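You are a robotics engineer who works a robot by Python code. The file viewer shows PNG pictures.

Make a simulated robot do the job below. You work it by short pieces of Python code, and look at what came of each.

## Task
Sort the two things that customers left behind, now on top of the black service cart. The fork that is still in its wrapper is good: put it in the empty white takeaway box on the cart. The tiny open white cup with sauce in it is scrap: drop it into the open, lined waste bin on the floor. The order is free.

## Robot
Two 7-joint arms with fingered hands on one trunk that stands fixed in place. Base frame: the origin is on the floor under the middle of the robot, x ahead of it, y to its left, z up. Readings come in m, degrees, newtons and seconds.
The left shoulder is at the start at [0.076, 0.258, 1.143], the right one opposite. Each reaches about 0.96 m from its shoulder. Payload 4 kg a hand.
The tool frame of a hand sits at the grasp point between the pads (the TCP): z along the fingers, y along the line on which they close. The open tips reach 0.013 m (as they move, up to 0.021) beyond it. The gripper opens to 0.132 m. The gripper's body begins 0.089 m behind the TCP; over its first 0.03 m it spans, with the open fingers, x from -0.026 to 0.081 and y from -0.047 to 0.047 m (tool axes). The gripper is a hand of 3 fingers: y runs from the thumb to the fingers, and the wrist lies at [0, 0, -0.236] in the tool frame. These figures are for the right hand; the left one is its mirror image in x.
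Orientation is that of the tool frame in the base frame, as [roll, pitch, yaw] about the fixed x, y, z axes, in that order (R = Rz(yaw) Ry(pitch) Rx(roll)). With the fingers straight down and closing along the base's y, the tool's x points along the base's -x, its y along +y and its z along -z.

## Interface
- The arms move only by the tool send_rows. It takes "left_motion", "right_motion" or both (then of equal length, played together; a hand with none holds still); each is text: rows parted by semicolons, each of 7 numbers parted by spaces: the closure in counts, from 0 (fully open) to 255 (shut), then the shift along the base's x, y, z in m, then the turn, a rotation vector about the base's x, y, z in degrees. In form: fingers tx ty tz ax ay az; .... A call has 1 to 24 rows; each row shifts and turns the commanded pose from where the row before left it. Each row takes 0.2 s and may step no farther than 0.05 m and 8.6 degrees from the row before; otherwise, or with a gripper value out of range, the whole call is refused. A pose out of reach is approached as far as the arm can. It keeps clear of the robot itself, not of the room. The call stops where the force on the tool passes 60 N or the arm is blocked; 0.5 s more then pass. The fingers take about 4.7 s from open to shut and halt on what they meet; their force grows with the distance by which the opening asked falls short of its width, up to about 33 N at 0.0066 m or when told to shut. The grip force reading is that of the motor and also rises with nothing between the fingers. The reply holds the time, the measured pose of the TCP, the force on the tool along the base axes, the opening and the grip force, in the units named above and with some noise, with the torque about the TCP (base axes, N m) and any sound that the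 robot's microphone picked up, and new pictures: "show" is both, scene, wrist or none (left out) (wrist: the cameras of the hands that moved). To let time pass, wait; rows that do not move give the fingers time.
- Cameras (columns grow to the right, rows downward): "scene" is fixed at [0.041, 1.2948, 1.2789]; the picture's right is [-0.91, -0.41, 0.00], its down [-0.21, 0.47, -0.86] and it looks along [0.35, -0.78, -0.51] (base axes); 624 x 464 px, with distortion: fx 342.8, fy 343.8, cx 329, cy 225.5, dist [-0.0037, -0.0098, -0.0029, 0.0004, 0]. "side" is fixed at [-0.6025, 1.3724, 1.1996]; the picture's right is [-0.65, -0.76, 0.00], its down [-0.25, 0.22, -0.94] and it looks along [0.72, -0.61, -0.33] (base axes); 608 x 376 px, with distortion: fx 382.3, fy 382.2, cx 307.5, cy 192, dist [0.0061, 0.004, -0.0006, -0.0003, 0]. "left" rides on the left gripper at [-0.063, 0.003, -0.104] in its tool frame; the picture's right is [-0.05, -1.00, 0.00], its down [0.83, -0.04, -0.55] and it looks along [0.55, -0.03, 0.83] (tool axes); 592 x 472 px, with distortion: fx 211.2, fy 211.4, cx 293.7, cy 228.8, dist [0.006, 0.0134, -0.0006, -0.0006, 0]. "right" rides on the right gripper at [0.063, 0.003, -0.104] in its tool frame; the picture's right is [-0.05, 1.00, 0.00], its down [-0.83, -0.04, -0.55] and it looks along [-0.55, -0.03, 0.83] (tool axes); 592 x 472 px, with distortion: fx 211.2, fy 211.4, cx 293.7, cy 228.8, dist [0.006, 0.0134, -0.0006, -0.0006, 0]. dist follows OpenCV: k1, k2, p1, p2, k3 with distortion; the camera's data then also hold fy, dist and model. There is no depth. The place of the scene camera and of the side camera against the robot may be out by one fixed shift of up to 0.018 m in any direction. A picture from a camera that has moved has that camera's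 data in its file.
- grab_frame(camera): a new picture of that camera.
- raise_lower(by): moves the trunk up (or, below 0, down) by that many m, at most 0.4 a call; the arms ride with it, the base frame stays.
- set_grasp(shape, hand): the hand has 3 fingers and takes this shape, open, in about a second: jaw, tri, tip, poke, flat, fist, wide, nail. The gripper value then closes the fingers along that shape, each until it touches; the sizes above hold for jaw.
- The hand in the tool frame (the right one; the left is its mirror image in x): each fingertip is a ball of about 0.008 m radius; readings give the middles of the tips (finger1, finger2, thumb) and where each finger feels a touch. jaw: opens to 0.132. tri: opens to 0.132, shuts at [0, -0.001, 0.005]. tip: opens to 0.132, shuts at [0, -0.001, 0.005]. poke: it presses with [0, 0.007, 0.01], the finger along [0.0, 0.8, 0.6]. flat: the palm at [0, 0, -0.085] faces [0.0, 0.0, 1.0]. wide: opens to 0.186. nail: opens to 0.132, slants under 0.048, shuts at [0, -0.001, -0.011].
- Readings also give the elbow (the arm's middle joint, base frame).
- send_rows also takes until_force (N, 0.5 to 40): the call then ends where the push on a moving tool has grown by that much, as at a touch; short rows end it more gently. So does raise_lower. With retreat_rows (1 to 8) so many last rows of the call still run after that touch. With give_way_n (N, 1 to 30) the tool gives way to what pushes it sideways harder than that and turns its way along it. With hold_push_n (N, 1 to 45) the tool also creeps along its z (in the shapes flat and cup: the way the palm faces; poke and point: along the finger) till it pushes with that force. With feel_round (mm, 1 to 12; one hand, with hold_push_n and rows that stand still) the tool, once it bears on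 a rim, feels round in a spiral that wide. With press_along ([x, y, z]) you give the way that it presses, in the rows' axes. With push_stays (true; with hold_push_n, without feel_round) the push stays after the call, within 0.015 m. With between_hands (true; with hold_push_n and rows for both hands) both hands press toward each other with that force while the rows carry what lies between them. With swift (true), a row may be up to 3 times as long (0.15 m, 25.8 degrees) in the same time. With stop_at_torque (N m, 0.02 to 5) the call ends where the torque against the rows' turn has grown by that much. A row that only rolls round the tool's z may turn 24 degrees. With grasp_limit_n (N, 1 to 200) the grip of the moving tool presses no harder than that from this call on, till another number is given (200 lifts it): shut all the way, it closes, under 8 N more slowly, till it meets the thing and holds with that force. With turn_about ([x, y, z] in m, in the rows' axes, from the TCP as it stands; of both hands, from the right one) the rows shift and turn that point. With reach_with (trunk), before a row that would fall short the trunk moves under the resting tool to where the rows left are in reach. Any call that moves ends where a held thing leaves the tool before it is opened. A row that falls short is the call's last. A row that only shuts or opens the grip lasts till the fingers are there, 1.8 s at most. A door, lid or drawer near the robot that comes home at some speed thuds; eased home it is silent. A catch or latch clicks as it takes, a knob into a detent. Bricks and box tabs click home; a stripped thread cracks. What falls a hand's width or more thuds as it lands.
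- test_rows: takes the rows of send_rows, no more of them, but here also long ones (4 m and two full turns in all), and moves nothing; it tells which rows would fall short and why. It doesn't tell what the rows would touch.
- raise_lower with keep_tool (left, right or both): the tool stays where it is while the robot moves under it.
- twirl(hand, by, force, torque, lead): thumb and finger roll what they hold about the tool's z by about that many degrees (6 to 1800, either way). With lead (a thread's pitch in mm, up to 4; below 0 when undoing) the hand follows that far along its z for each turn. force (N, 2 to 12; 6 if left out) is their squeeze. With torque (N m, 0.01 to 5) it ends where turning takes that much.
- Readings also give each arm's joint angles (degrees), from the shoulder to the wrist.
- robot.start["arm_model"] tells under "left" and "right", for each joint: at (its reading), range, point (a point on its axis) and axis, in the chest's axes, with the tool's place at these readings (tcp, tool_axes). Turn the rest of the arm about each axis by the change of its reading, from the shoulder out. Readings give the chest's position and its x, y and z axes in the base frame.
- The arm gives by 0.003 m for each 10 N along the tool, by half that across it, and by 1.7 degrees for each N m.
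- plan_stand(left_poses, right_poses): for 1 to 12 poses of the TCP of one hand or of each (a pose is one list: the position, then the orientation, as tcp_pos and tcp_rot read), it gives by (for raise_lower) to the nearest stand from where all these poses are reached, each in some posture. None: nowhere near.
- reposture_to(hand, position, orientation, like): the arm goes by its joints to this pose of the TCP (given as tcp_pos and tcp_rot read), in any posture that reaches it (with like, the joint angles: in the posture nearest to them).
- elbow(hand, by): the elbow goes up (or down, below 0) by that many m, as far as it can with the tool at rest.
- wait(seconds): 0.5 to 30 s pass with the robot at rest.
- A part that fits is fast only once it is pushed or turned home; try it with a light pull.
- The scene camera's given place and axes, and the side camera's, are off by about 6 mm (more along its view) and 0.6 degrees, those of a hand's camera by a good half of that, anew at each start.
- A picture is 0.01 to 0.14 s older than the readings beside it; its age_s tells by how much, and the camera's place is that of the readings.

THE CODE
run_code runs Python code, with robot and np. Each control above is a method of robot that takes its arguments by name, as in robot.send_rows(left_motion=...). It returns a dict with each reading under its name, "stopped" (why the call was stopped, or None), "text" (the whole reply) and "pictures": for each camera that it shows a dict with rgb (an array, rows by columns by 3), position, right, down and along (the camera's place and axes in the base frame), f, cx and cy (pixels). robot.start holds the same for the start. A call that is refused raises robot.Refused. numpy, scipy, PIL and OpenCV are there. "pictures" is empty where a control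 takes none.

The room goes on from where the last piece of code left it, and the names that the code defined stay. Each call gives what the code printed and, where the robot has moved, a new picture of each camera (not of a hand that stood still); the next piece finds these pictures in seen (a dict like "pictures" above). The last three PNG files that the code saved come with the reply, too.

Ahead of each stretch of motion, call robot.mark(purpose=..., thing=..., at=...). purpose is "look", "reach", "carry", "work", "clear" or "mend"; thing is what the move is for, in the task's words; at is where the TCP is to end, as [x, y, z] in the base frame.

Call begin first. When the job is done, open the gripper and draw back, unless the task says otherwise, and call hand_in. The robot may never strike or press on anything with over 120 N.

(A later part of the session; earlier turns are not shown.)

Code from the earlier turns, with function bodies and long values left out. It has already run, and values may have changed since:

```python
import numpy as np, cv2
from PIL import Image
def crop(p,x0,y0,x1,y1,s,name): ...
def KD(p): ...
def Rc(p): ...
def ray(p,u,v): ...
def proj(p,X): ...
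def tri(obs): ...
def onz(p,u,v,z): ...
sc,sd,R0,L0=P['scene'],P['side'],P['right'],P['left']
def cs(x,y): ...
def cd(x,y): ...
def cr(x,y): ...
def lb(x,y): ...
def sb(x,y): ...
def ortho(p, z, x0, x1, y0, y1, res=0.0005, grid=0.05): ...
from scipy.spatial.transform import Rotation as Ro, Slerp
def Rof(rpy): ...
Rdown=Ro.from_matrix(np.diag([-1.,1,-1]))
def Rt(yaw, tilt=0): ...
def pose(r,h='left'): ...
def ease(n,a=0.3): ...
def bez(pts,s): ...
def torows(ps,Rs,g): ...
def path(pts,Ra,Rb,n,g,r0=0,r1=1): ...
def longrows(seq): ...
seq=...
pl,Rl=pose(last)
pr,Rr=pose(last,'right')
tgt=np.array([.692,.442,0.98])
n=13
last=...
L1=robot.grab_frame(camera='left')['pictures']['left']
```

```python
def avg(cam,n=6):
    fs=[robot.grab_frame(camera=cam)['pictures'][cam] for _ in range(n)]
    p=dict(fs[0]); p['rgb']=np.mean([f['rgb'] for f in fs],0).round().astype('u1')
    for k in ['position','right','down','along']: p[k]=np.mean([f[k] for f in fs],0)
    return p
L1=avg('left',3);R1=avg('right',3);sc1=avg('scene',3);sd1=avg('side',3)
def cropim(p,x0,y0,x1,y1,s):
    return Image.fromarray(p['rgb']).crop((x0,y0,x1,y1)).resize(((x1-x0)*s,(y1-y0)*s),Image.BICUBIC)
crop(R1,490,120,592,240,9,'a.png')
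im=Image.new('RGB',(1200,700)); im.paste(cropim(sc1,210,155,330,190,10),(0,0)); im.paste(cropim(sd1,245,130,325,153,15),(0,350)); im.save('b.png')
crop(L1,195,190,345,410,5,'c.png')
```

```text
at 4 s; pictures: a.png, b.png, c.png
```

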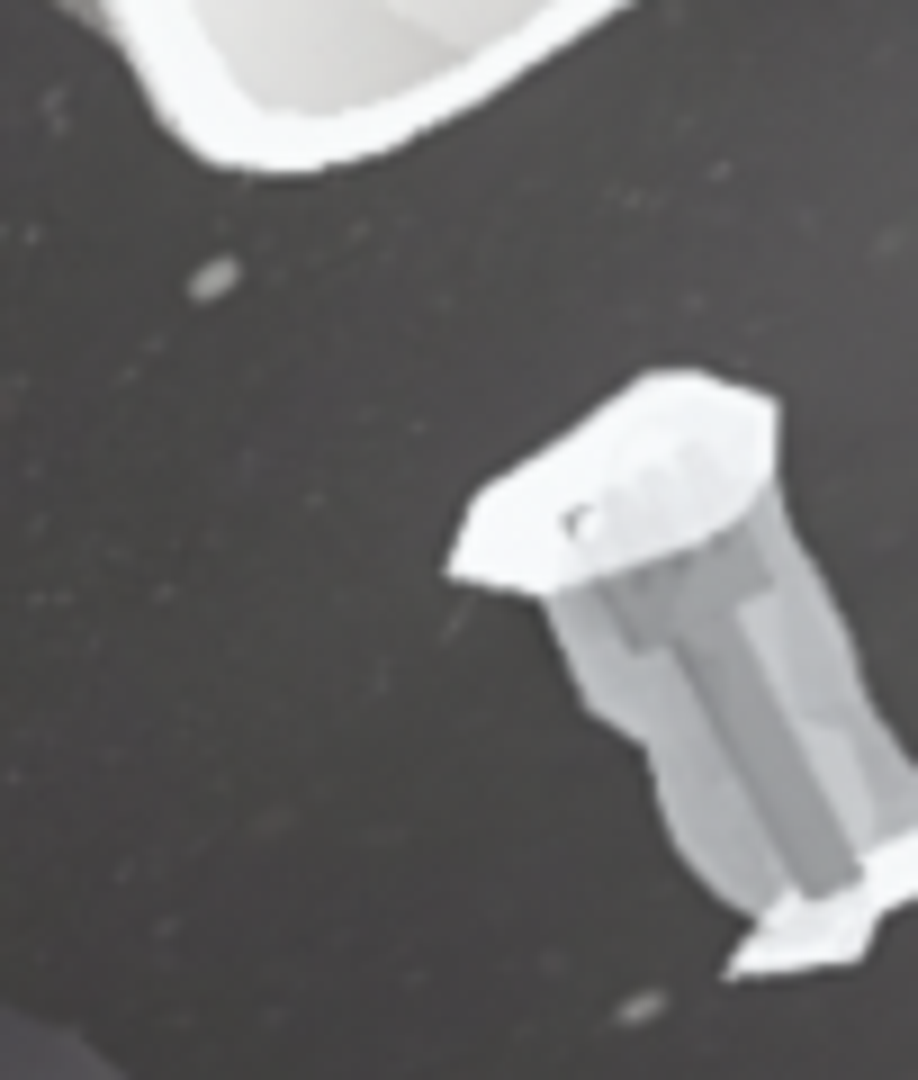

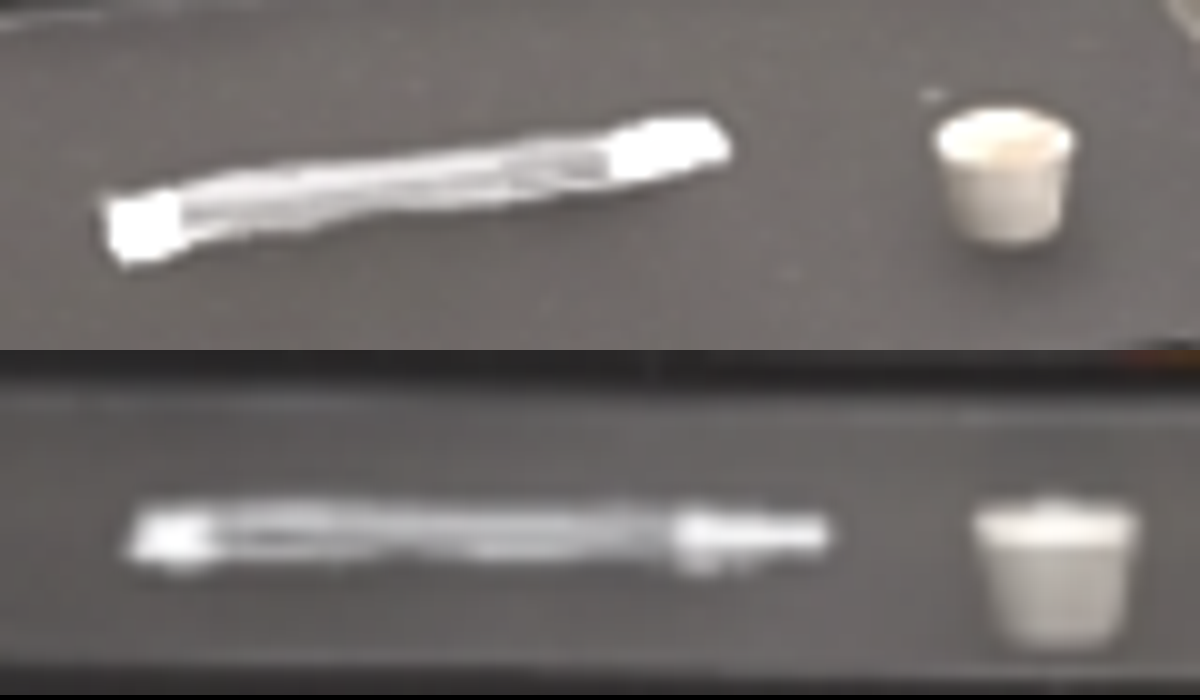

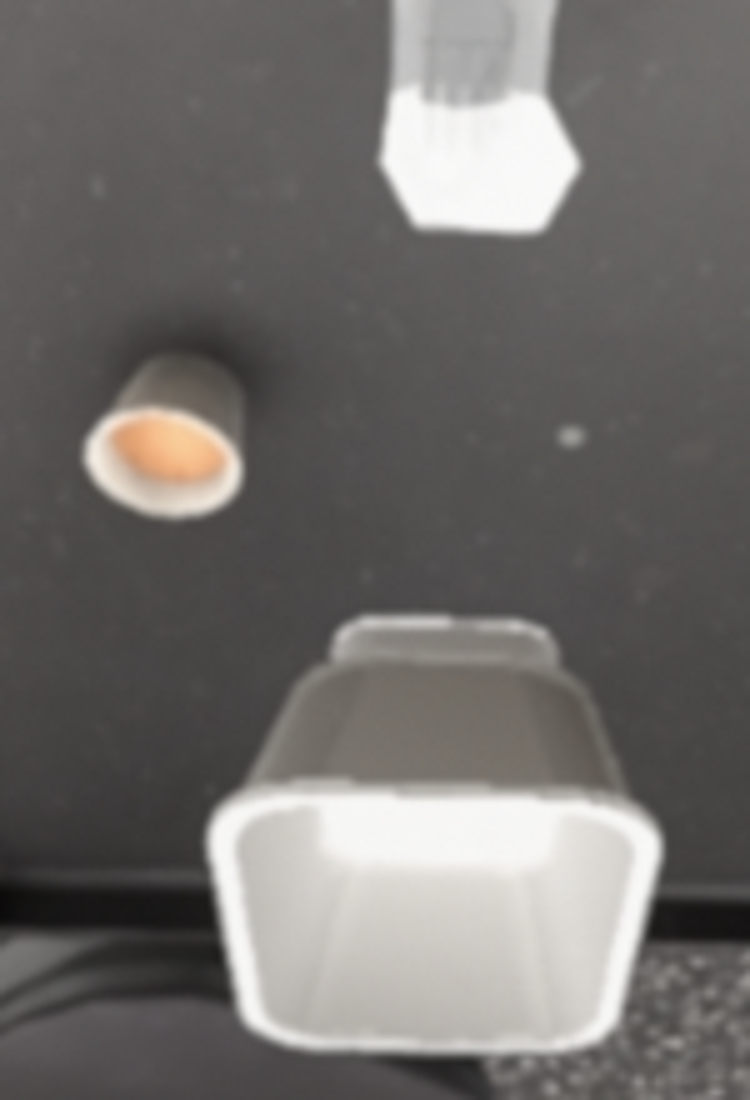

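```python
def r1(x,y): return (R1,490+x/9-.5,120+y/9-.5)
def l1(x,y): return (L1,195+x/5-.5,190+y/5-.5)
def s1(x,y): return (sc1,210+x/10-.5,155+y/10-.5)
def d1(x,y): return (sd1,245+x/15-.5,130+(y-350)/15-.5)
def lo(x,y): return (L1,*proj(L1,[.85-y*.0003,.6-x*.0003,.853])[0])
def l0(x,y): return (L0,380+x/5-.5,y/5-.5)
F={'spot1':[r1(214,279),l1(571,436),cr(442,633),s1(933,95)],
'spot2':[r1(641,1008),lo(381,240)],
'cup':[l1(164,463),cr(749,443),l0(203,255),s1(1005,136),d1(1057,522)],
'wideR':[r1(445,573),l1(582,165)],
'wideL':[r1(779,402),l1(379,160)],
'endR':[r1(478,495),l1(540,234)],
'endL':[r1(660,368),l1(415,228),cr(630,676)],
'farR':[r1(722,979),lo(346,270),s1(100,195)],
'farL':[lo(229,384),cr(830,881),s1(122,264)],
'neckR':[r1(640,652),lo(616,588)],
'neckL':[r1(775,590),lo(566,639)],
}
for k,o in F.items(): print(k,tri(o))
print('cup L0L1',tri([l1(164,463),l0(203,255)]))
# small bundle with mount errors
from scipy.optimize import least_squares
def camid(p):
    return 0 if p is L0 or p is L1 else 1 if p is R0 or p is R1 else 2 if p is sc or p is sc1 else 3
def adj(p,e):
    q=dict(p);Rm=Rc(p);R2=Rm@Ro.from_rotvec(e[3:]).as_matrix()
    q['position']=p['position']+Rm@e[:3];q['right'],q['down'],q['along']=R2.T;return q
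sig=np.array([[.003]*3+[.005]*3]*2+[[.009]*3+[.009]*3]*2)
names=list(F)
def res(x):
    E=x[:24].reshape(4,6);X=x[24:].reshape(-1,3);r=list((E/sig).ravel())
    for k,Xi in zip(names,X):
        for p,u,v in F[k]: r+=list((proj(adj(p,E[camid(p)]),Xi)[0]-[u,v])/(0.35 if k in('spot1','spot2','cup') else 0.9))
    r.append((X[0,2]-X[1,2])/.0005)
    return r
s=least_squares(res,np.r_[np.zeros(24),np.ravel([tri(F[k])[0] for k in names])],x_scale=.01)
E=s.x[:24].reshape(4,6);print(s.cost);print(E.round(4))
for k,X in zip(names,s.x[24:].reshape(-1,3)):print(k,X.round(4))
```

```text
spot1 (array([0.5844, 0.2891, 0.8484]), [0.0018, 0.0017, 0.0028, 0.0047])
spot2 (array([0.7777, 0.4862, 0.8472]), [0.0015, 0.0015])
cup (array([0.5114, 0.3805, 0.8812]), [0.0017, 0.0059, 0.0029, 0.0044, 0.0067])
wideR (array([0.6506, 0.3656, 0.8529]), [0.0014, 0.0014])
wideL (array([0.6149, 0.4027, 0.8559]), [0.0004, 0.0004])
endR (array([0.6306, 0.3579, 0.8565]), [0.0005, 0.0005])
endL (array([0.6063, 0.3799, 0.8534]), [0.0003, 0.0004, 0.0002])
farR (array([0.7713, 0.4983, 0.8531]), [0.0065, 0.0031, 0.0089])
farL (array([0.7369, 0.5334, 0.8514]), [0.0026, 0.0042, 0.0065])
neckR (array([0.6725, 0.4159, 0.8534]), [0.0013, 0.0013])
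neckL (array([0.6581, 0.431 , 0.8548]), [0.0008, 0.0008])
cup L0L1 (array([0.5139, 0.3826, 0.8828]), [0.0005, 0.0005])
8.572799015038289
[[ 0.0018  0.0016  0.0009 -0.0045  0.0003  0.0015]
 [ 0.0005  0.0022  0.0005 -0.0032  0.001   0.0012]
 [ 0.001  -0.0007  0.0144  0.0056  0.0046 -0.0073]
 [ 0.0002  0.002   0.0003 -0.0031  0.0003  0.0001]]
spot1 [0.5849 0.2868 0.8533]
spot2 [0.7776 0.4822 0.8533]
cup [0.5102 0.3784 0.8807]
wideR [0.6525 0.3639 0.8577]
wideL [0.6171 0.4005 0.8605]
endR [0.6324 0.3562 0.8609]
endL [0.6085 0.3781 0.8578]
farR [0.7685 0.4925 0.8556]
farL [0.7345 0.5274 0.8557]
neckR [0.6742 0.4135 0.8587]
neckL [0.6599 0.4284 0.8599]
at 4 s; pictures: none, as the robot has not moved
```

```python
pl,Rl=pose(last)
tgt=np.array([.6865,.441,0.888])
robot.mark(purpose='reach',thing='fork in its wrapper',at=[.6865,.441,.865])
n=12
last=robot.send_rows(left_motion=path([pl,tgt],Rl,Rt(46),n,145),show='wrist')
print(last['text'])
L2=avg('left',2)
Image.fromarray(ortho(L2,0.856,0.55,0.85,0.3,0.6,0.0003)).save('a.png')
def tips(r):
    p,R=pose(r);return p+R.apply(np.array(r['left_fingertips']))
print(tips(last))
def over(p,pts,box,s,name):
    im=np.array(cropim(p,*box,s))
    for u,v in proj(p,pts): cv2.circle(im,(int((u+.5-box[0])*s),int((v+.5-box[1])*s)),3,(255,0,0),-1)
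    Image.fromarray(im).save(name)
T=tips(last);T2=T.copy();T2[:,2]=.857
over(L2,np.r_[T,T2],(170,80,420,330),4,'b.png')
```

```text
clock: 6.7
left_tcp_pos: [0.6881, 0.4428, 0.8872]
left_tcp_rot: [-180.0, -0.2, -134.0]
left_wrist_force: [0.4, 0.2, 0.5]
left_torque: [0.0, -0.03, -0.01]
left_width: 0.0559
left_grip_force: 0.1
left_shape: jaw
left_fingertips: [[-0.0124, 0.0359, 0.0063], [0.0127, 0.0356, 0.006], [0.0005, -0.0376, 0.0045]]
left_joint angles: [-50.7, 139.0, 28.4, 58.5, -47.3, 68.9, -46.4]
left_elbow: [0.3233, 0.4698, 1.2421]
right_tcp_pos: [0.5236, -0.1186, 1.161]
right_tcp_rot: [-179.9, -0.1, -179.9]
right_wrist_force: [0.1, 0.2, -0.6]
right_torque: [-0.02, 0.03, 0.0]
right_width: 0.1316
right_grip_force: 0.0
right_shape: jaw
right_fingertips: [[0.0114, 0.0744, 0.0043], [-0.0116, 0.0737, 0.0051], [0.0009, -0.0744, 0.0039]]
right_joint angles: [130.5, 36.4, -83.5, 104.9, 119.3, -105.8, -16.0]
right_elbow: [0.3305, -0.4354, 1.2853]
left joints allow a turn about the tool's z of: [130.0, -220.0]
trunk travel left (down, up): [-0.181, 0.28]
chest position: [0.043, 0.0015, 1.1487]
chest axes: [[0.9785, -0.0002, -0.2061], [0.0, 1.0, -0.0009], [0.2061, 0.0009, 0.9785]]
[[0.67087414 0.47664218 0.88085675]
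 [0.65365485 0.45837921 0.88124437]
 [0.71478894 0.41630988 0.88270177]]
at 7 s; pictures: scene, left, side, a.png, b.png
```

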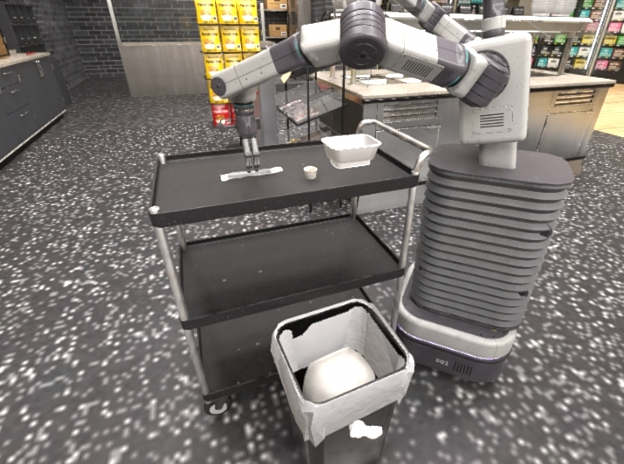

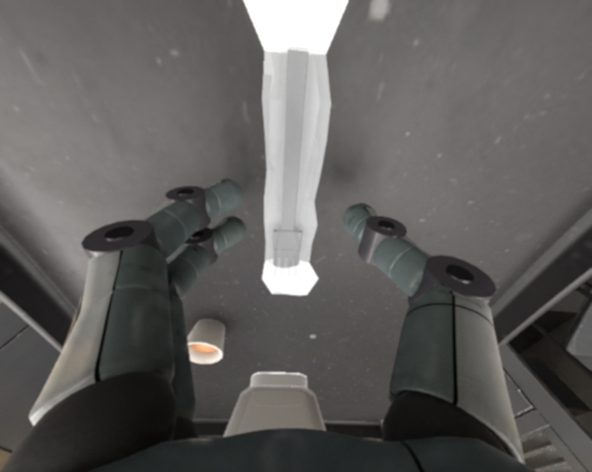

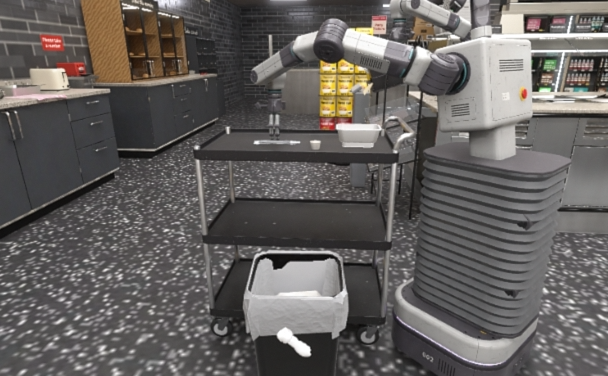

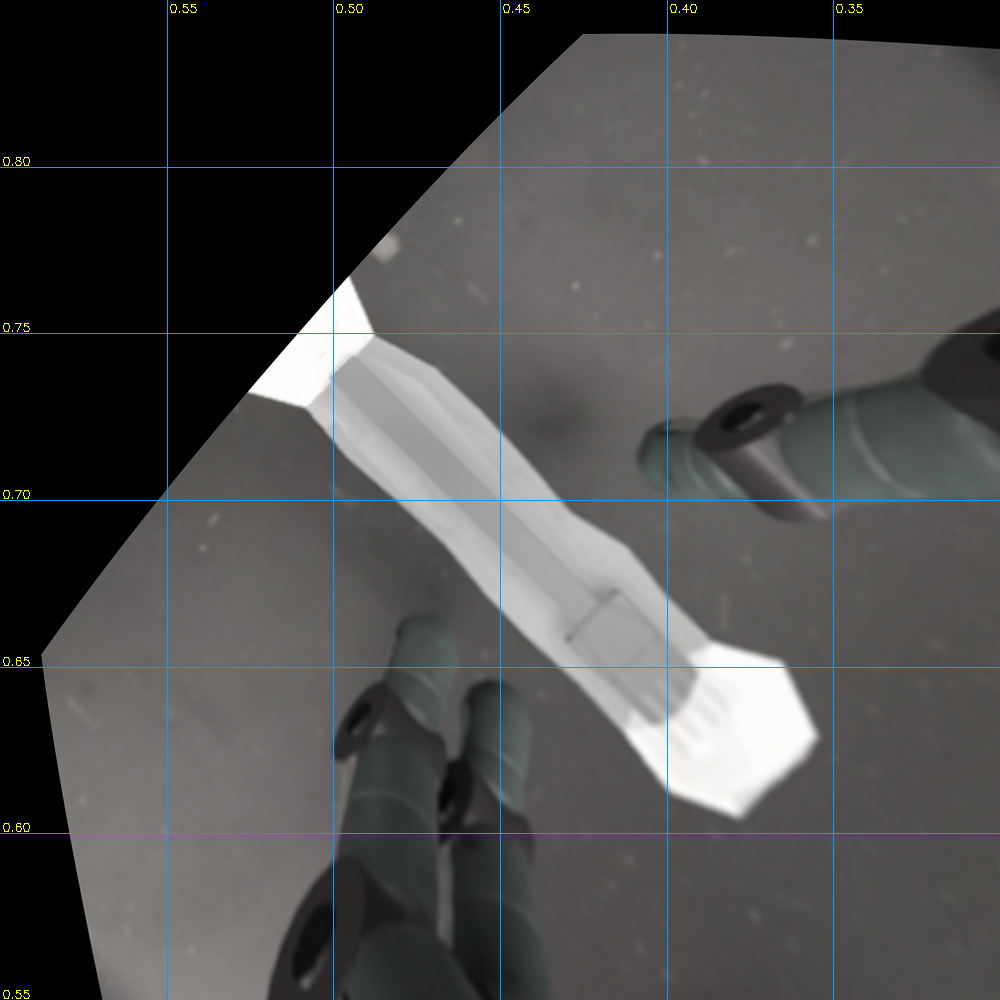

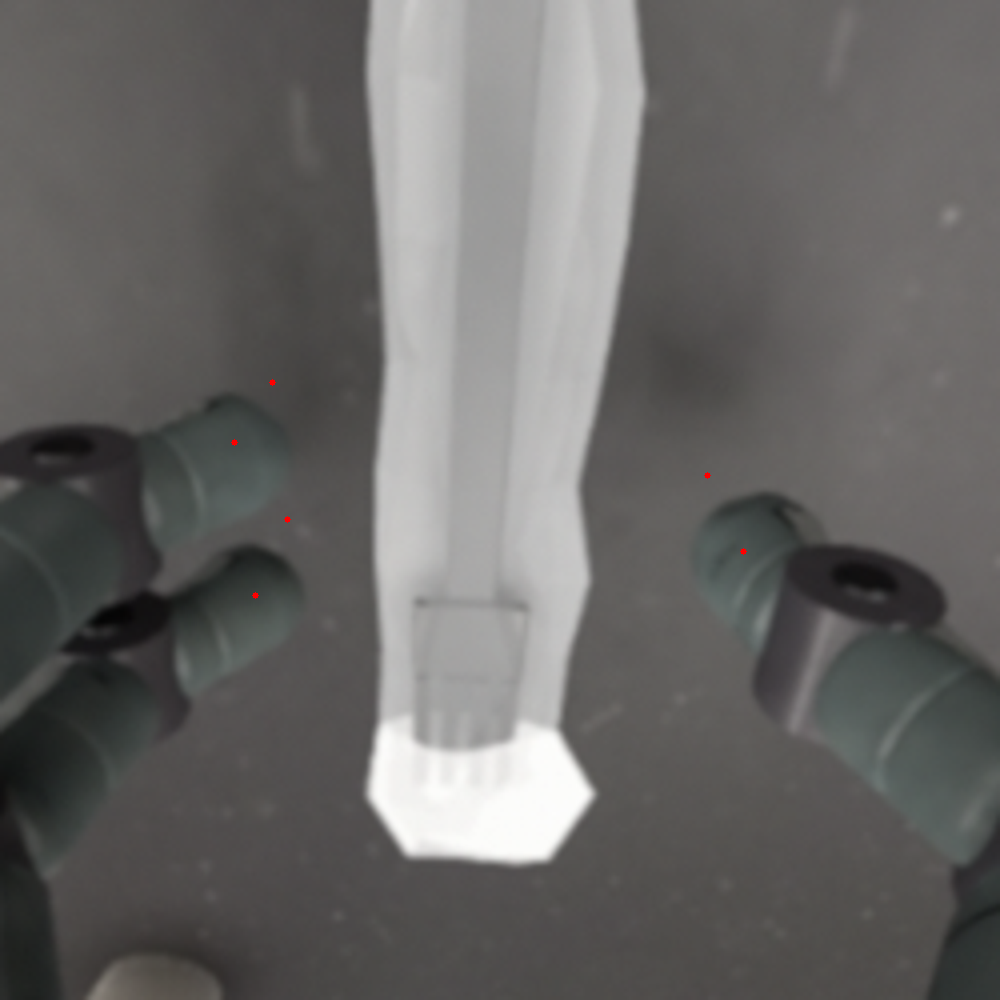

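```python
rows=["145 0 0 -0.005 0 0 0"]*3+["145 0 0 -0.002 0 0 0"]*2+["145 0 0 -0.001 0 0 0"]*11
last=robot.send_rows(left_motion='; '.join(rows),until_force=2.5)
def brief(r):
    for l in r['text'].split('\n'):
        if not l.startswith(('right','chest','trunk')): print(l)
    print('stopped:',r['stopped'])
brief(last);print(tips(last))
```

```text
clock: 9.4
left_tcp_pos: [0.6871, 0.4418, 0.8644]
left_tcp_rot: [-180.0, -0.2, -134.0]
left_wrist_force: [0.0, -0.1, 0.8]
left_torque: [-0.03, 0.04, 0.02]
left_width: 0.0567
left_grip_force: 0.1
left_shape: jaw
left_fingertips: [[-0.0119, 0.0362, 0.004], [0.0127, 0.0356, 0.006], [0.0005, -0.0376, 0.0045]]
left_touch: [[-0.0138, 0.0375, 0.0155], -, -]
left_joint angles: [-52.7, 139.2, 28.2, 58.5, -47.1, 66.7, -46.5]
left_elbow: [0.3296, 0.469, 1.2337]
left joints allow a turn about the tool's z of: [130.0, -220.0]
stopped in row 11 (left hand): the force on the tool changed by as much as was asked; the commanded pose now lies on the row's line, as far along as the tool got
stopped: stopped in row 11 (left hand): the force on the tool changed by as much as was asked; the commanded pose now lies on the row's line, as far along as the tool got
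[[0.66931658 0.47549668 0.86035849]
 [0.65265485 0.45737921 0.85844437]
 [0.71378894 0.41530988 0.85990177]]
at 9 s; pictures: scene, left, side
```

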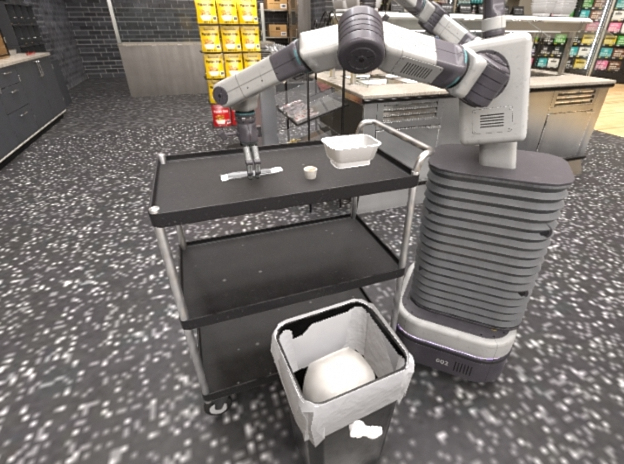

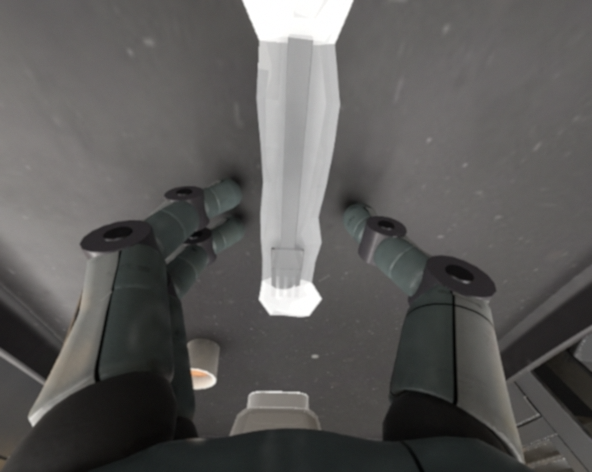

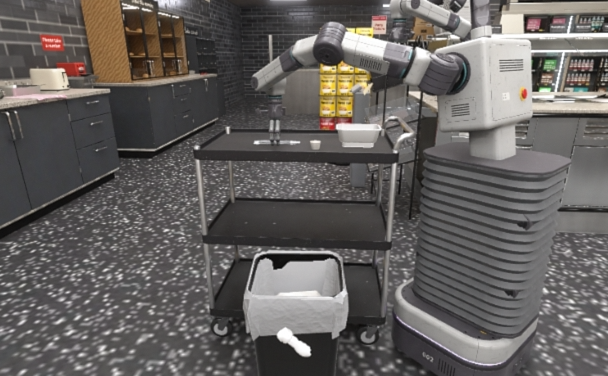

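```python
last=robot.send_rows(left_motion="255 0 0 0 0 0 0",grasp_limit_n=7)
brief(last);print(tips(last))
L3=avg('left',2);crop(L3,170,80,420,330,4,'b.png')
grasp_pose=pose(last)
```

```text
clock: 11.5
left_tcp_pos: [0.6871, 0.4418, 0.8643]
left_tcp_rot: [-179.9, -0.2, -134.0]
left_wrist_force: [0.4, -1.0, 0.0]
left_mean force: [0.04, 0.06, 0.21]
left_torque: [-0.01, 0.02, 0.0]
left_width: 0.0258
left_grip_force: 6.7
left_shape: jaw
left_fingertips: [[-0.0122, 0.0198, 0.0056], [0.011, 0.0203, 0.0043], [0.0002, -0.0236, 0.0028]]
left_touch: [[-0.0106, 0.0144, 0.0046], [0.012, 0.0144, 0.0055], [-0.0007, -0.0162, 0.0049]]
left_joint angles: [-52.7, 139.1, 28.2, 58.6, -47.1, 66.6, -46.5]
left_elbow: [0.3296, 0.469, 1.2337]
left joints allow a turn about the tool's z of: [130.0, -220.0]
stopped: None
[[0.68132524 0.46430917 0.8586229 ]
 [0.66485111 0.44797275 0.860003  ]
 [0.70393429 0.4252519  0.86154191]]
at 12 s; pictures: scene, left, side, b.png
```

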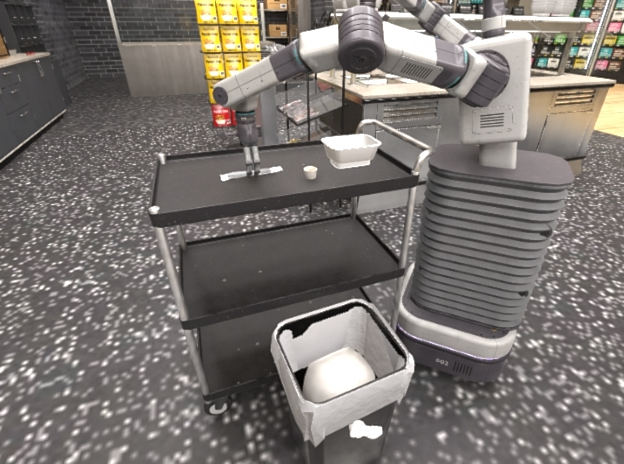

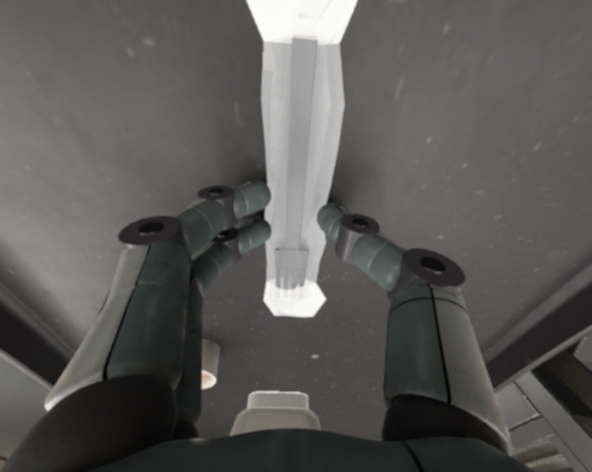

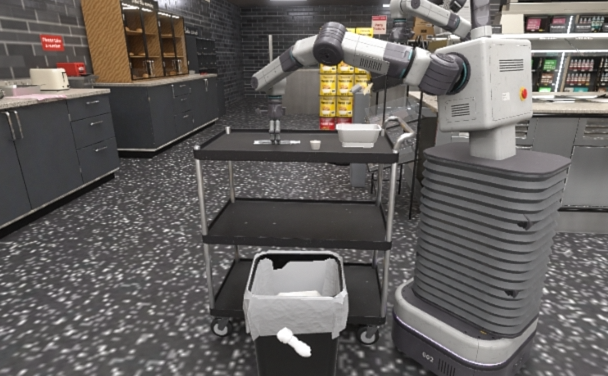

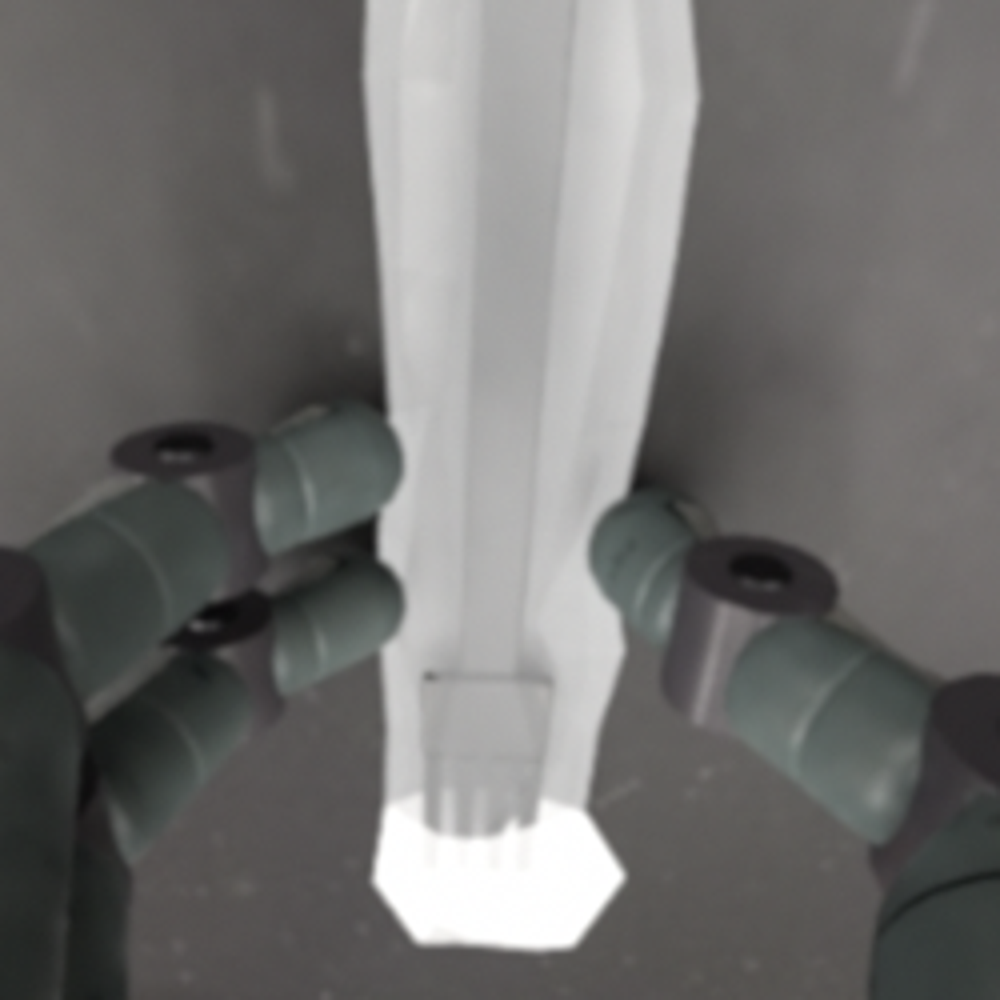

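```python
A=lambda p: adj(p,E[camid(p)]*0.6)
C0=np.array([.448,.204]);ua=np.array([1,1])/2**.5;ub=np.array([-1,1])/2**.5
def ab(X): return np.array([(X[:2]-C0)@ua,(X[:2]-C0)@ub]).round(4)
def oz(o,z): return ab(onz(A(o[0]),o[1],o[2],z))
for z in (.92,.925,.93):
    print('z',z)
    print(' R0 far end outer',oz(cr(430,560),z),oz(cr(600,395),z),' inner',oz(cr(500,470),z),' left outer',oz(cr(545,0),z),oz(cr(640,190),z),'right outer',oz(cr(70,310),z),oz(cr(280,555),z),'near outer',oz(cr(135,0),z),oz(cr(65,110),z))
    print(' L0 far outer',oz(l0(560,340),z),oz(l0(900,90),z),'left outer',oz(l0(465,590),z),oz(l0(535,760),z),'near outer',oz(l0(700,808),z),oz(l0(950,662),z),'near inner',oz(l0(820,718),z))
    print(' L1 far outer',oz(l1(330,787),z),oz(l1(560,794),z),'near outer',oz(l1(330,1050),z),oz(l1(540,1054),z),'left',oz(l1(212,880),z),oz(l1(236,1000),z),'right',oz(l1(658,880),z),oz(l1(628,1005),z))
z=.853
print('floor R0: far',oz(cr(430,410),z),'left',oz(cr(410,130),z),'right',oz(cr(200,380),z),'near',oz(cr(180,100),z))
print('foot L0',oz(l0(450,400),.85),oz(l0(450,610),.85),'L1',oz(l1(450,617),.85))
```

```text
z 0.92
 R0 far end outer [ 0.0922 -0.0315] [0.0904 0.0369]  inner [0.0851 0.0023]  left outer [-0.0082  0.0704] [0.0496 0.07  ] right outer [-0.0614 -0.0668] [ 0.0484 -0.0685] near outer [-0.094  -0.0045] [-0.0941 -0.0334]
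 L0 far outer [0.0859 0.0258] [ 0.0825 -0.0466] left outer [0.0337 0.0653] [-0.0432  0.0639] near outer [-0.1034  0.0252] [-0.1015 -0.0431] near inner [-0.0945 -0.0107]
 L1 far outer [0.0745 0.0315] [ 0.0742 -0.0378] near outer [-0.1252  0.0384] [-0.1248 -0.0462] left [0.0146 0.0724] [-0.0793  0.0722] right [ 0.0223 -0.0745] [-0.076  -0.0762]
z 0.925
 R0 far end outer [ 0.0901 -0.0322] [0.0882 0.0353]  inner [0.083  0.0011]  left outer [-0.0089  0.0683] [0.0481 0.0679] right outer [-0.0614 -0.067 ] [ 0.0468 -0.0686] near outer [-0.0935 -0.0055] [-0.0936 -0.0341]
 L0 far outer [0.0882 0.0286] [ 0.0849 -0.0429] left outer [0.0366 0.0677] [-0.0394  0.0663] near outer [-0.0988  0.0281] [-0.0969 -0.0395] near inner [-0.09   -0.0074]
 L1 far outer [0.0844 0.0305] [ 0.084  -0.0368] near outer [-0.1095  0.0372] [-0.1091 -0.0449] left [0.0262 0.0701] [-0.0648  0.0699] right [ 0.0337 -0.0724] [-0.0617 -0.074 ]
z 0.93
 R0 far end outer [ 0.0879 -0.0329] [0.0861 0.0336]  inner [0.0809 0.    ]  left outer [-0.0097  0.0661] [0.0465 0.0658] right outer [-0.0613 -0.0671] [ 0.0453 -0.0687] near outer [-0.093  -0.0066] [-0.0931 -0.0346]
 L0 far outer [0.0905 0.0315] [ 0.0872 -0.0391] left outer [0.0395 0.0701] [-0.0354  0.0687] near outer [-0.0942  0.031 ] [-0.0923 -0.0357] near inner [-0.0854 -0.0041]
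 L1 far outer [0.094  0.0294] [ 0.0938 -0.0356] near outer [-0.0936  0.0359] [-0.0933 -0.0436] left [0.0378 0.0679] [-0.0504  0.0677] right [ 0.045  -0.0703] [-0.0474 -0.0717]
floor R0: far [0.0718 0.0104] left [-0.0059  0.053 ] right [-0.0071 -0.0462] near [-0.0728  0.0039]
foot L0 [0.0618 0.0177] [-0.0111  0.0383] L1 [ 0.0581 -0.0021]
at 12 s; pictures: none, as the robot has not moved
```

```python
def W(a,b,z): return np.r_[C0+a*ua+b*ub,z]
pl,Rl=pose(last)
tgt=W(.045,0.001,.985)
n=17;s=ease(n,.35);ps=bez([pl,pl+[0,0,.17],W(.17,0,1.06),tgt],s)
Rs=Slerp([0,1],Ro.concatenate([Rl,Rt(45,31)]))(np.clip((s-.12)/.85,0,1))
mn=1
for p,R in zip(ps,Rs):
    pts=p+R.apply([[x,0,.014] for x in np.linspace(-.1,.1,41)])
    aa=np.array([ab(q)[0] for q in pts]); mn=min(mn,np.hypot(aa-.085,pts[:,2]-.929).min())
    print(ab(p),p[2].round(3),'end',aa[-1],pts[-1,2].round(3))
rows=torows(ps,Rs,255)
t=robot.test_rows(left_motion=rows)['text'];print(mn,t)
if mn>.015 and t.startswith('every'):
    robot.mark(purpose='carry',thing='fork in its wrapper',at=W(.022,.001,.917).round(4).tolist())
    last=robot.send_rows(left_motion=rows);brief(last)
    L4=avg('left',2);sc2=avg('scene',2);sd2=avg('side',2)
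    crop(L4,150,30,450,380,3,'a.png');crop(sc2,280,70,440,190,6,'b.png');crop(sd2,300,70,420,160,8,'c.png')
```

```text
[ 0.3372 -0.0009] 0.864 end 0.2372 0.851
[ 0.3371 -0.0009] 0.872 end 0.2371 0.858
[ 0.3364 -0.0009] 0.884 end 0.2364 0.871
[ 0.3342 -0.0009] 0.902 end 0.2342 0.888
[ 0.3289 -0.0009] 0.924 end 0.2292 0.909
[ 0.3182 -0.0008] 0.95 end 0.2193 0.93
[ 0.3007 -0.0007] 0.976 end 0.2029 0.951
[ 0.2775 -0.0006] 0.997 end 0.1811 0.967
[ 0.2501 -0.0004] 1.012 end 0.1554 0.977
[ 2.202e-01 -2.000e-04] 1.021 end 0.1274 0.981
[ 0.1892 -0.    ] 1.025 end 0.0985 0.98
[0.158  0.0002] 1.024 end 0.0696 0.975
[0.1272 0.0004] 1.018 end 0.0414 0.965
[0.1    0.0006] 1.011 end 0.0167 0.954
[0.0785 0.0007] 1.002 end -0.0026 0.942
[0.0624 0.0009] 0.995 end -0.0169 0.932
[0.0513 0.0009] 0.989 end -0.0272 0.925
[0.045 0.001] 0.985 end -0.0335 0.921
0.04830533202116299 every row is in reach
left fingertips at the last pose, as now bent (base frame): [[0.474, 0.26, 0.988], [0.459, 0.245, 0.975], [0.497, 0.222, 0.982]]
clock: 16.0
left_tcp_pos: [0.4809, 0.2361, 0.9854]
left_tcp_rot: [179.7, 30.8, -134.9]
left_wrist_force: [0.3, 0.3, -0.4]
left_torque: [0.01, 0.04, -0.01]
left_width: 0.0259
left_grip_force: 7.1
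left_shape: jaw
left_fingertips: [[-0.0122, 0.0198, 0.0056], [0.011, 0.0203, 0.0043], [0.0002, -0.0236, 0.0028]]
left_touch: [[-0.0097, 0.0137, 0.0053], [0.0128, 0.014, 0.005], [-0.0005, -0.016, 0.004]]
left_joint angles: [-28.0, 137.6, 49.3, 124.3, -90.4, 82.4, 26.0]
left_elbow: [0.2634, 0.4678, 1.3313]
left joints allow a turn about the tool's z of: [190.0, -140.0]
stopped: None
at 16 s; pictures: scene, left, side, a.png, b.png, c.png
```

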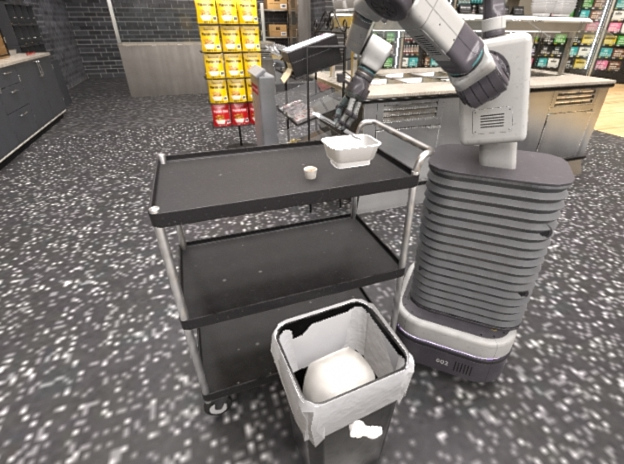

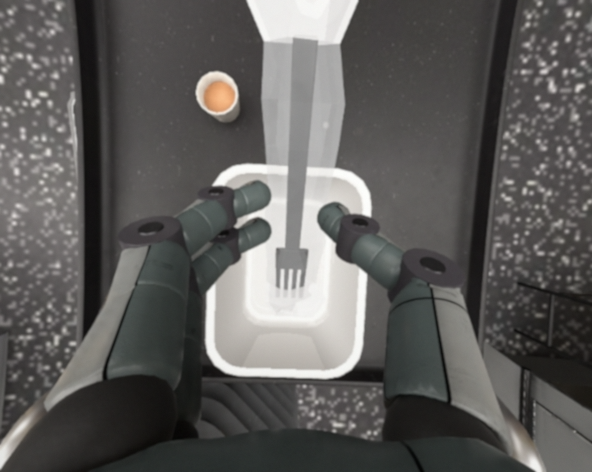

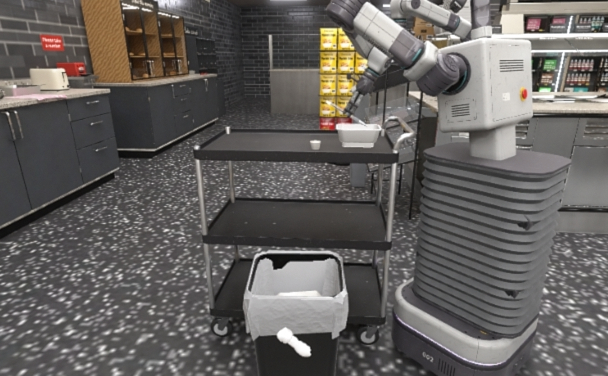

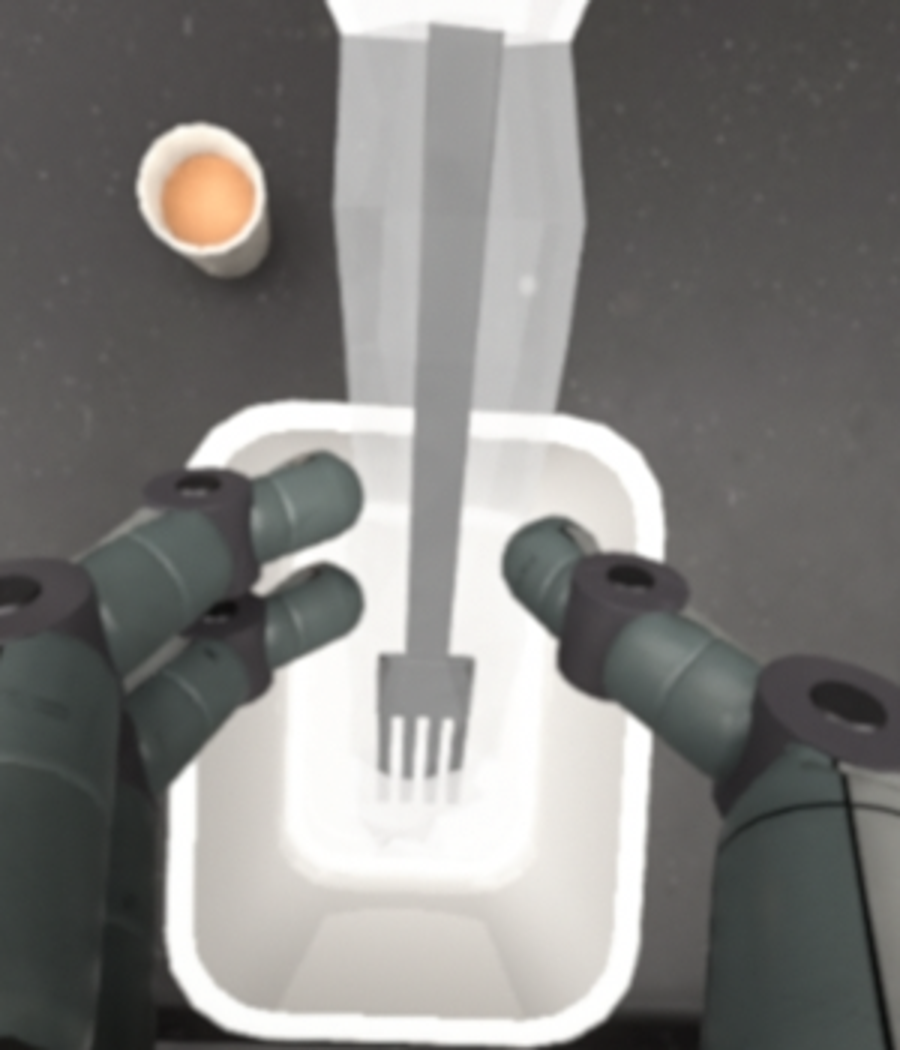

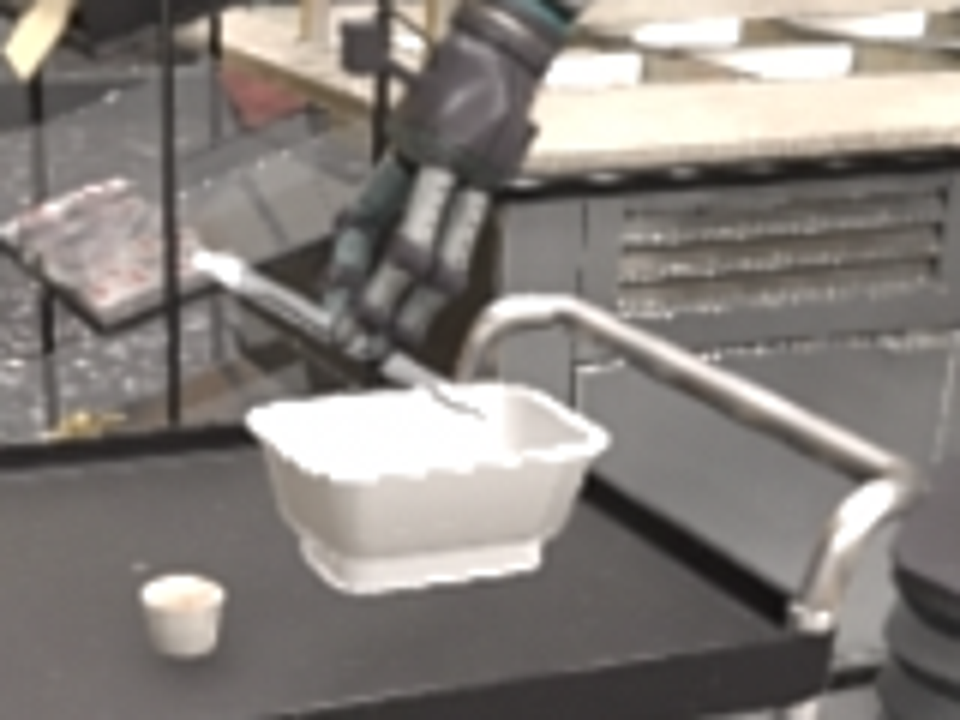

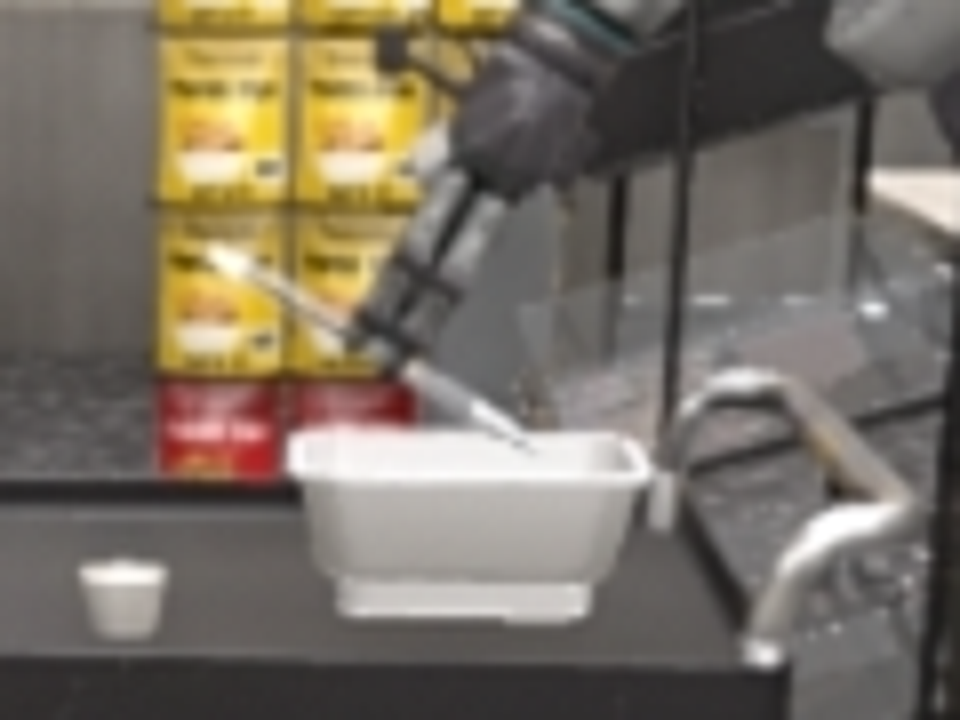

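```python
L4a=adj(L4,E[0]*.6)
def l4(x,y): return (L4a,150+x/3-.5,30+y/3-.5)
def oz2(o,z): return ab(onz(*o,z))
print('rim outer far',oz2(l4(310,401),.929),oz2(l4(560,414),.929),'inner far',oz2(l4(500,440),.929),'near inner',oz2(l4(400,1017),.929),'near outer',oz2(l4(400,1043),.929),'left in',oz2(l4(195,880),.929),'right in',oz2(l4(617,880),.929))
for z in(.853,.86,.868): print(z,'floor near',oz2(l4(410,888),z),oz2(l4(410,908),z),'far',oz2(l4(490,512),z),'left',oz2(l4(285,780),z),'right',oz2(l4(538,780),z))
print('cup',tri([l4(201,189),(adj(L1,E[0]*.6),*l1(164,463)[1:]),(adj(L0,E[0]*.6),*l0(203,255)[1:])]))
print([onz(*l4(*q),.881) for q in[(137,185),(265,195),(197,123),(205,255)]])
p,R=pose(last)
def toolpt(u,v,x):
    o,d=ray(L4,u,v);o=R.inv().apply(o-p);d=R.inv().apply(d);return (o+d*(x-o[0])/d[0]).round(4)
for nm,u,v,x in[('pip',150,229,-.025),('pip out',119,236,-.025),('dip',215,191,-.023),('dip out',198,193,-.023),('th pip',433,264,-.013),('th out',463,274,-.013),('th dip',360,222,-.011),('th dip out',379,227,-.011)]:print(nm,toolpt(u,v,x))
def enh(p,box,s,name,lo=215):
    im=np.array(cropim(p,*box,s)).astype(float);Image.fromarray(np.clip((im-lo)/(255-lo)*255,0,255).astype('u1')).save(name)
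enh(L4,(195,150,385,390),4,'a.png');enh(R0,(280,0,460,160),5,'b.png',235)
```

```text
rim outer far [0.0871 0.0322] [ 0.0873 -0.0367] inner far [ 0.0794 -0.0204] near inner [-0.0866 -0.0005] near outer [-0.0943 -0.0009] left in [-0.0484  0.0594] right in [-0.0439 -0.061 ]
0.853 floor near [-0.0884 -0.0024] [-0.0968 -0.0028] far [ 0.066  -0.0269] left [-0.0456  0.0501] right [-0.0414 -0.0525]
0.86 floor near [-0.0848 -0.0023] [-0.0929 -0.0027] far [ 0.0654 -0.0262] left [-0.0431  0.0488] right [-0.039  -0.0509]
0.868 floor near [-0.0805 -0.0022] [-0.0885 -0.0026] far [ 0.0648 -0.0253] left [-0.0403  0.0472] right [-0.0363 -0.0492]
cup (array([0.5106, 0.3794, 0.8801]), [0.0011, 0.0004, 0.0013])
[array([0.4942, 0.3932, 0.881 ]), array([0.5243, 0.3629, 0.881 ]), array([0.523 , 0.3943, 0.881 ]), array([0.4956, 0.362 , 0.881 ])]
pip [-0.025   0.0425 -0.0533]
pip out [-0.025   0.0484 -0.0572]
dip [-0.023   0.0343 -0.0206]
dip out [-0.023   0.0403 -0.0234]
th pip [-0.013  -0.0482 -0.05  ]
th out [-0.013  -0.0557 -0.0543]
th dip [-0.011  -0.0309 -0.0207]
th dip out [-0.011  -0.0386 -0.0244]
at 16 s; pictures: a.png, b.png
```

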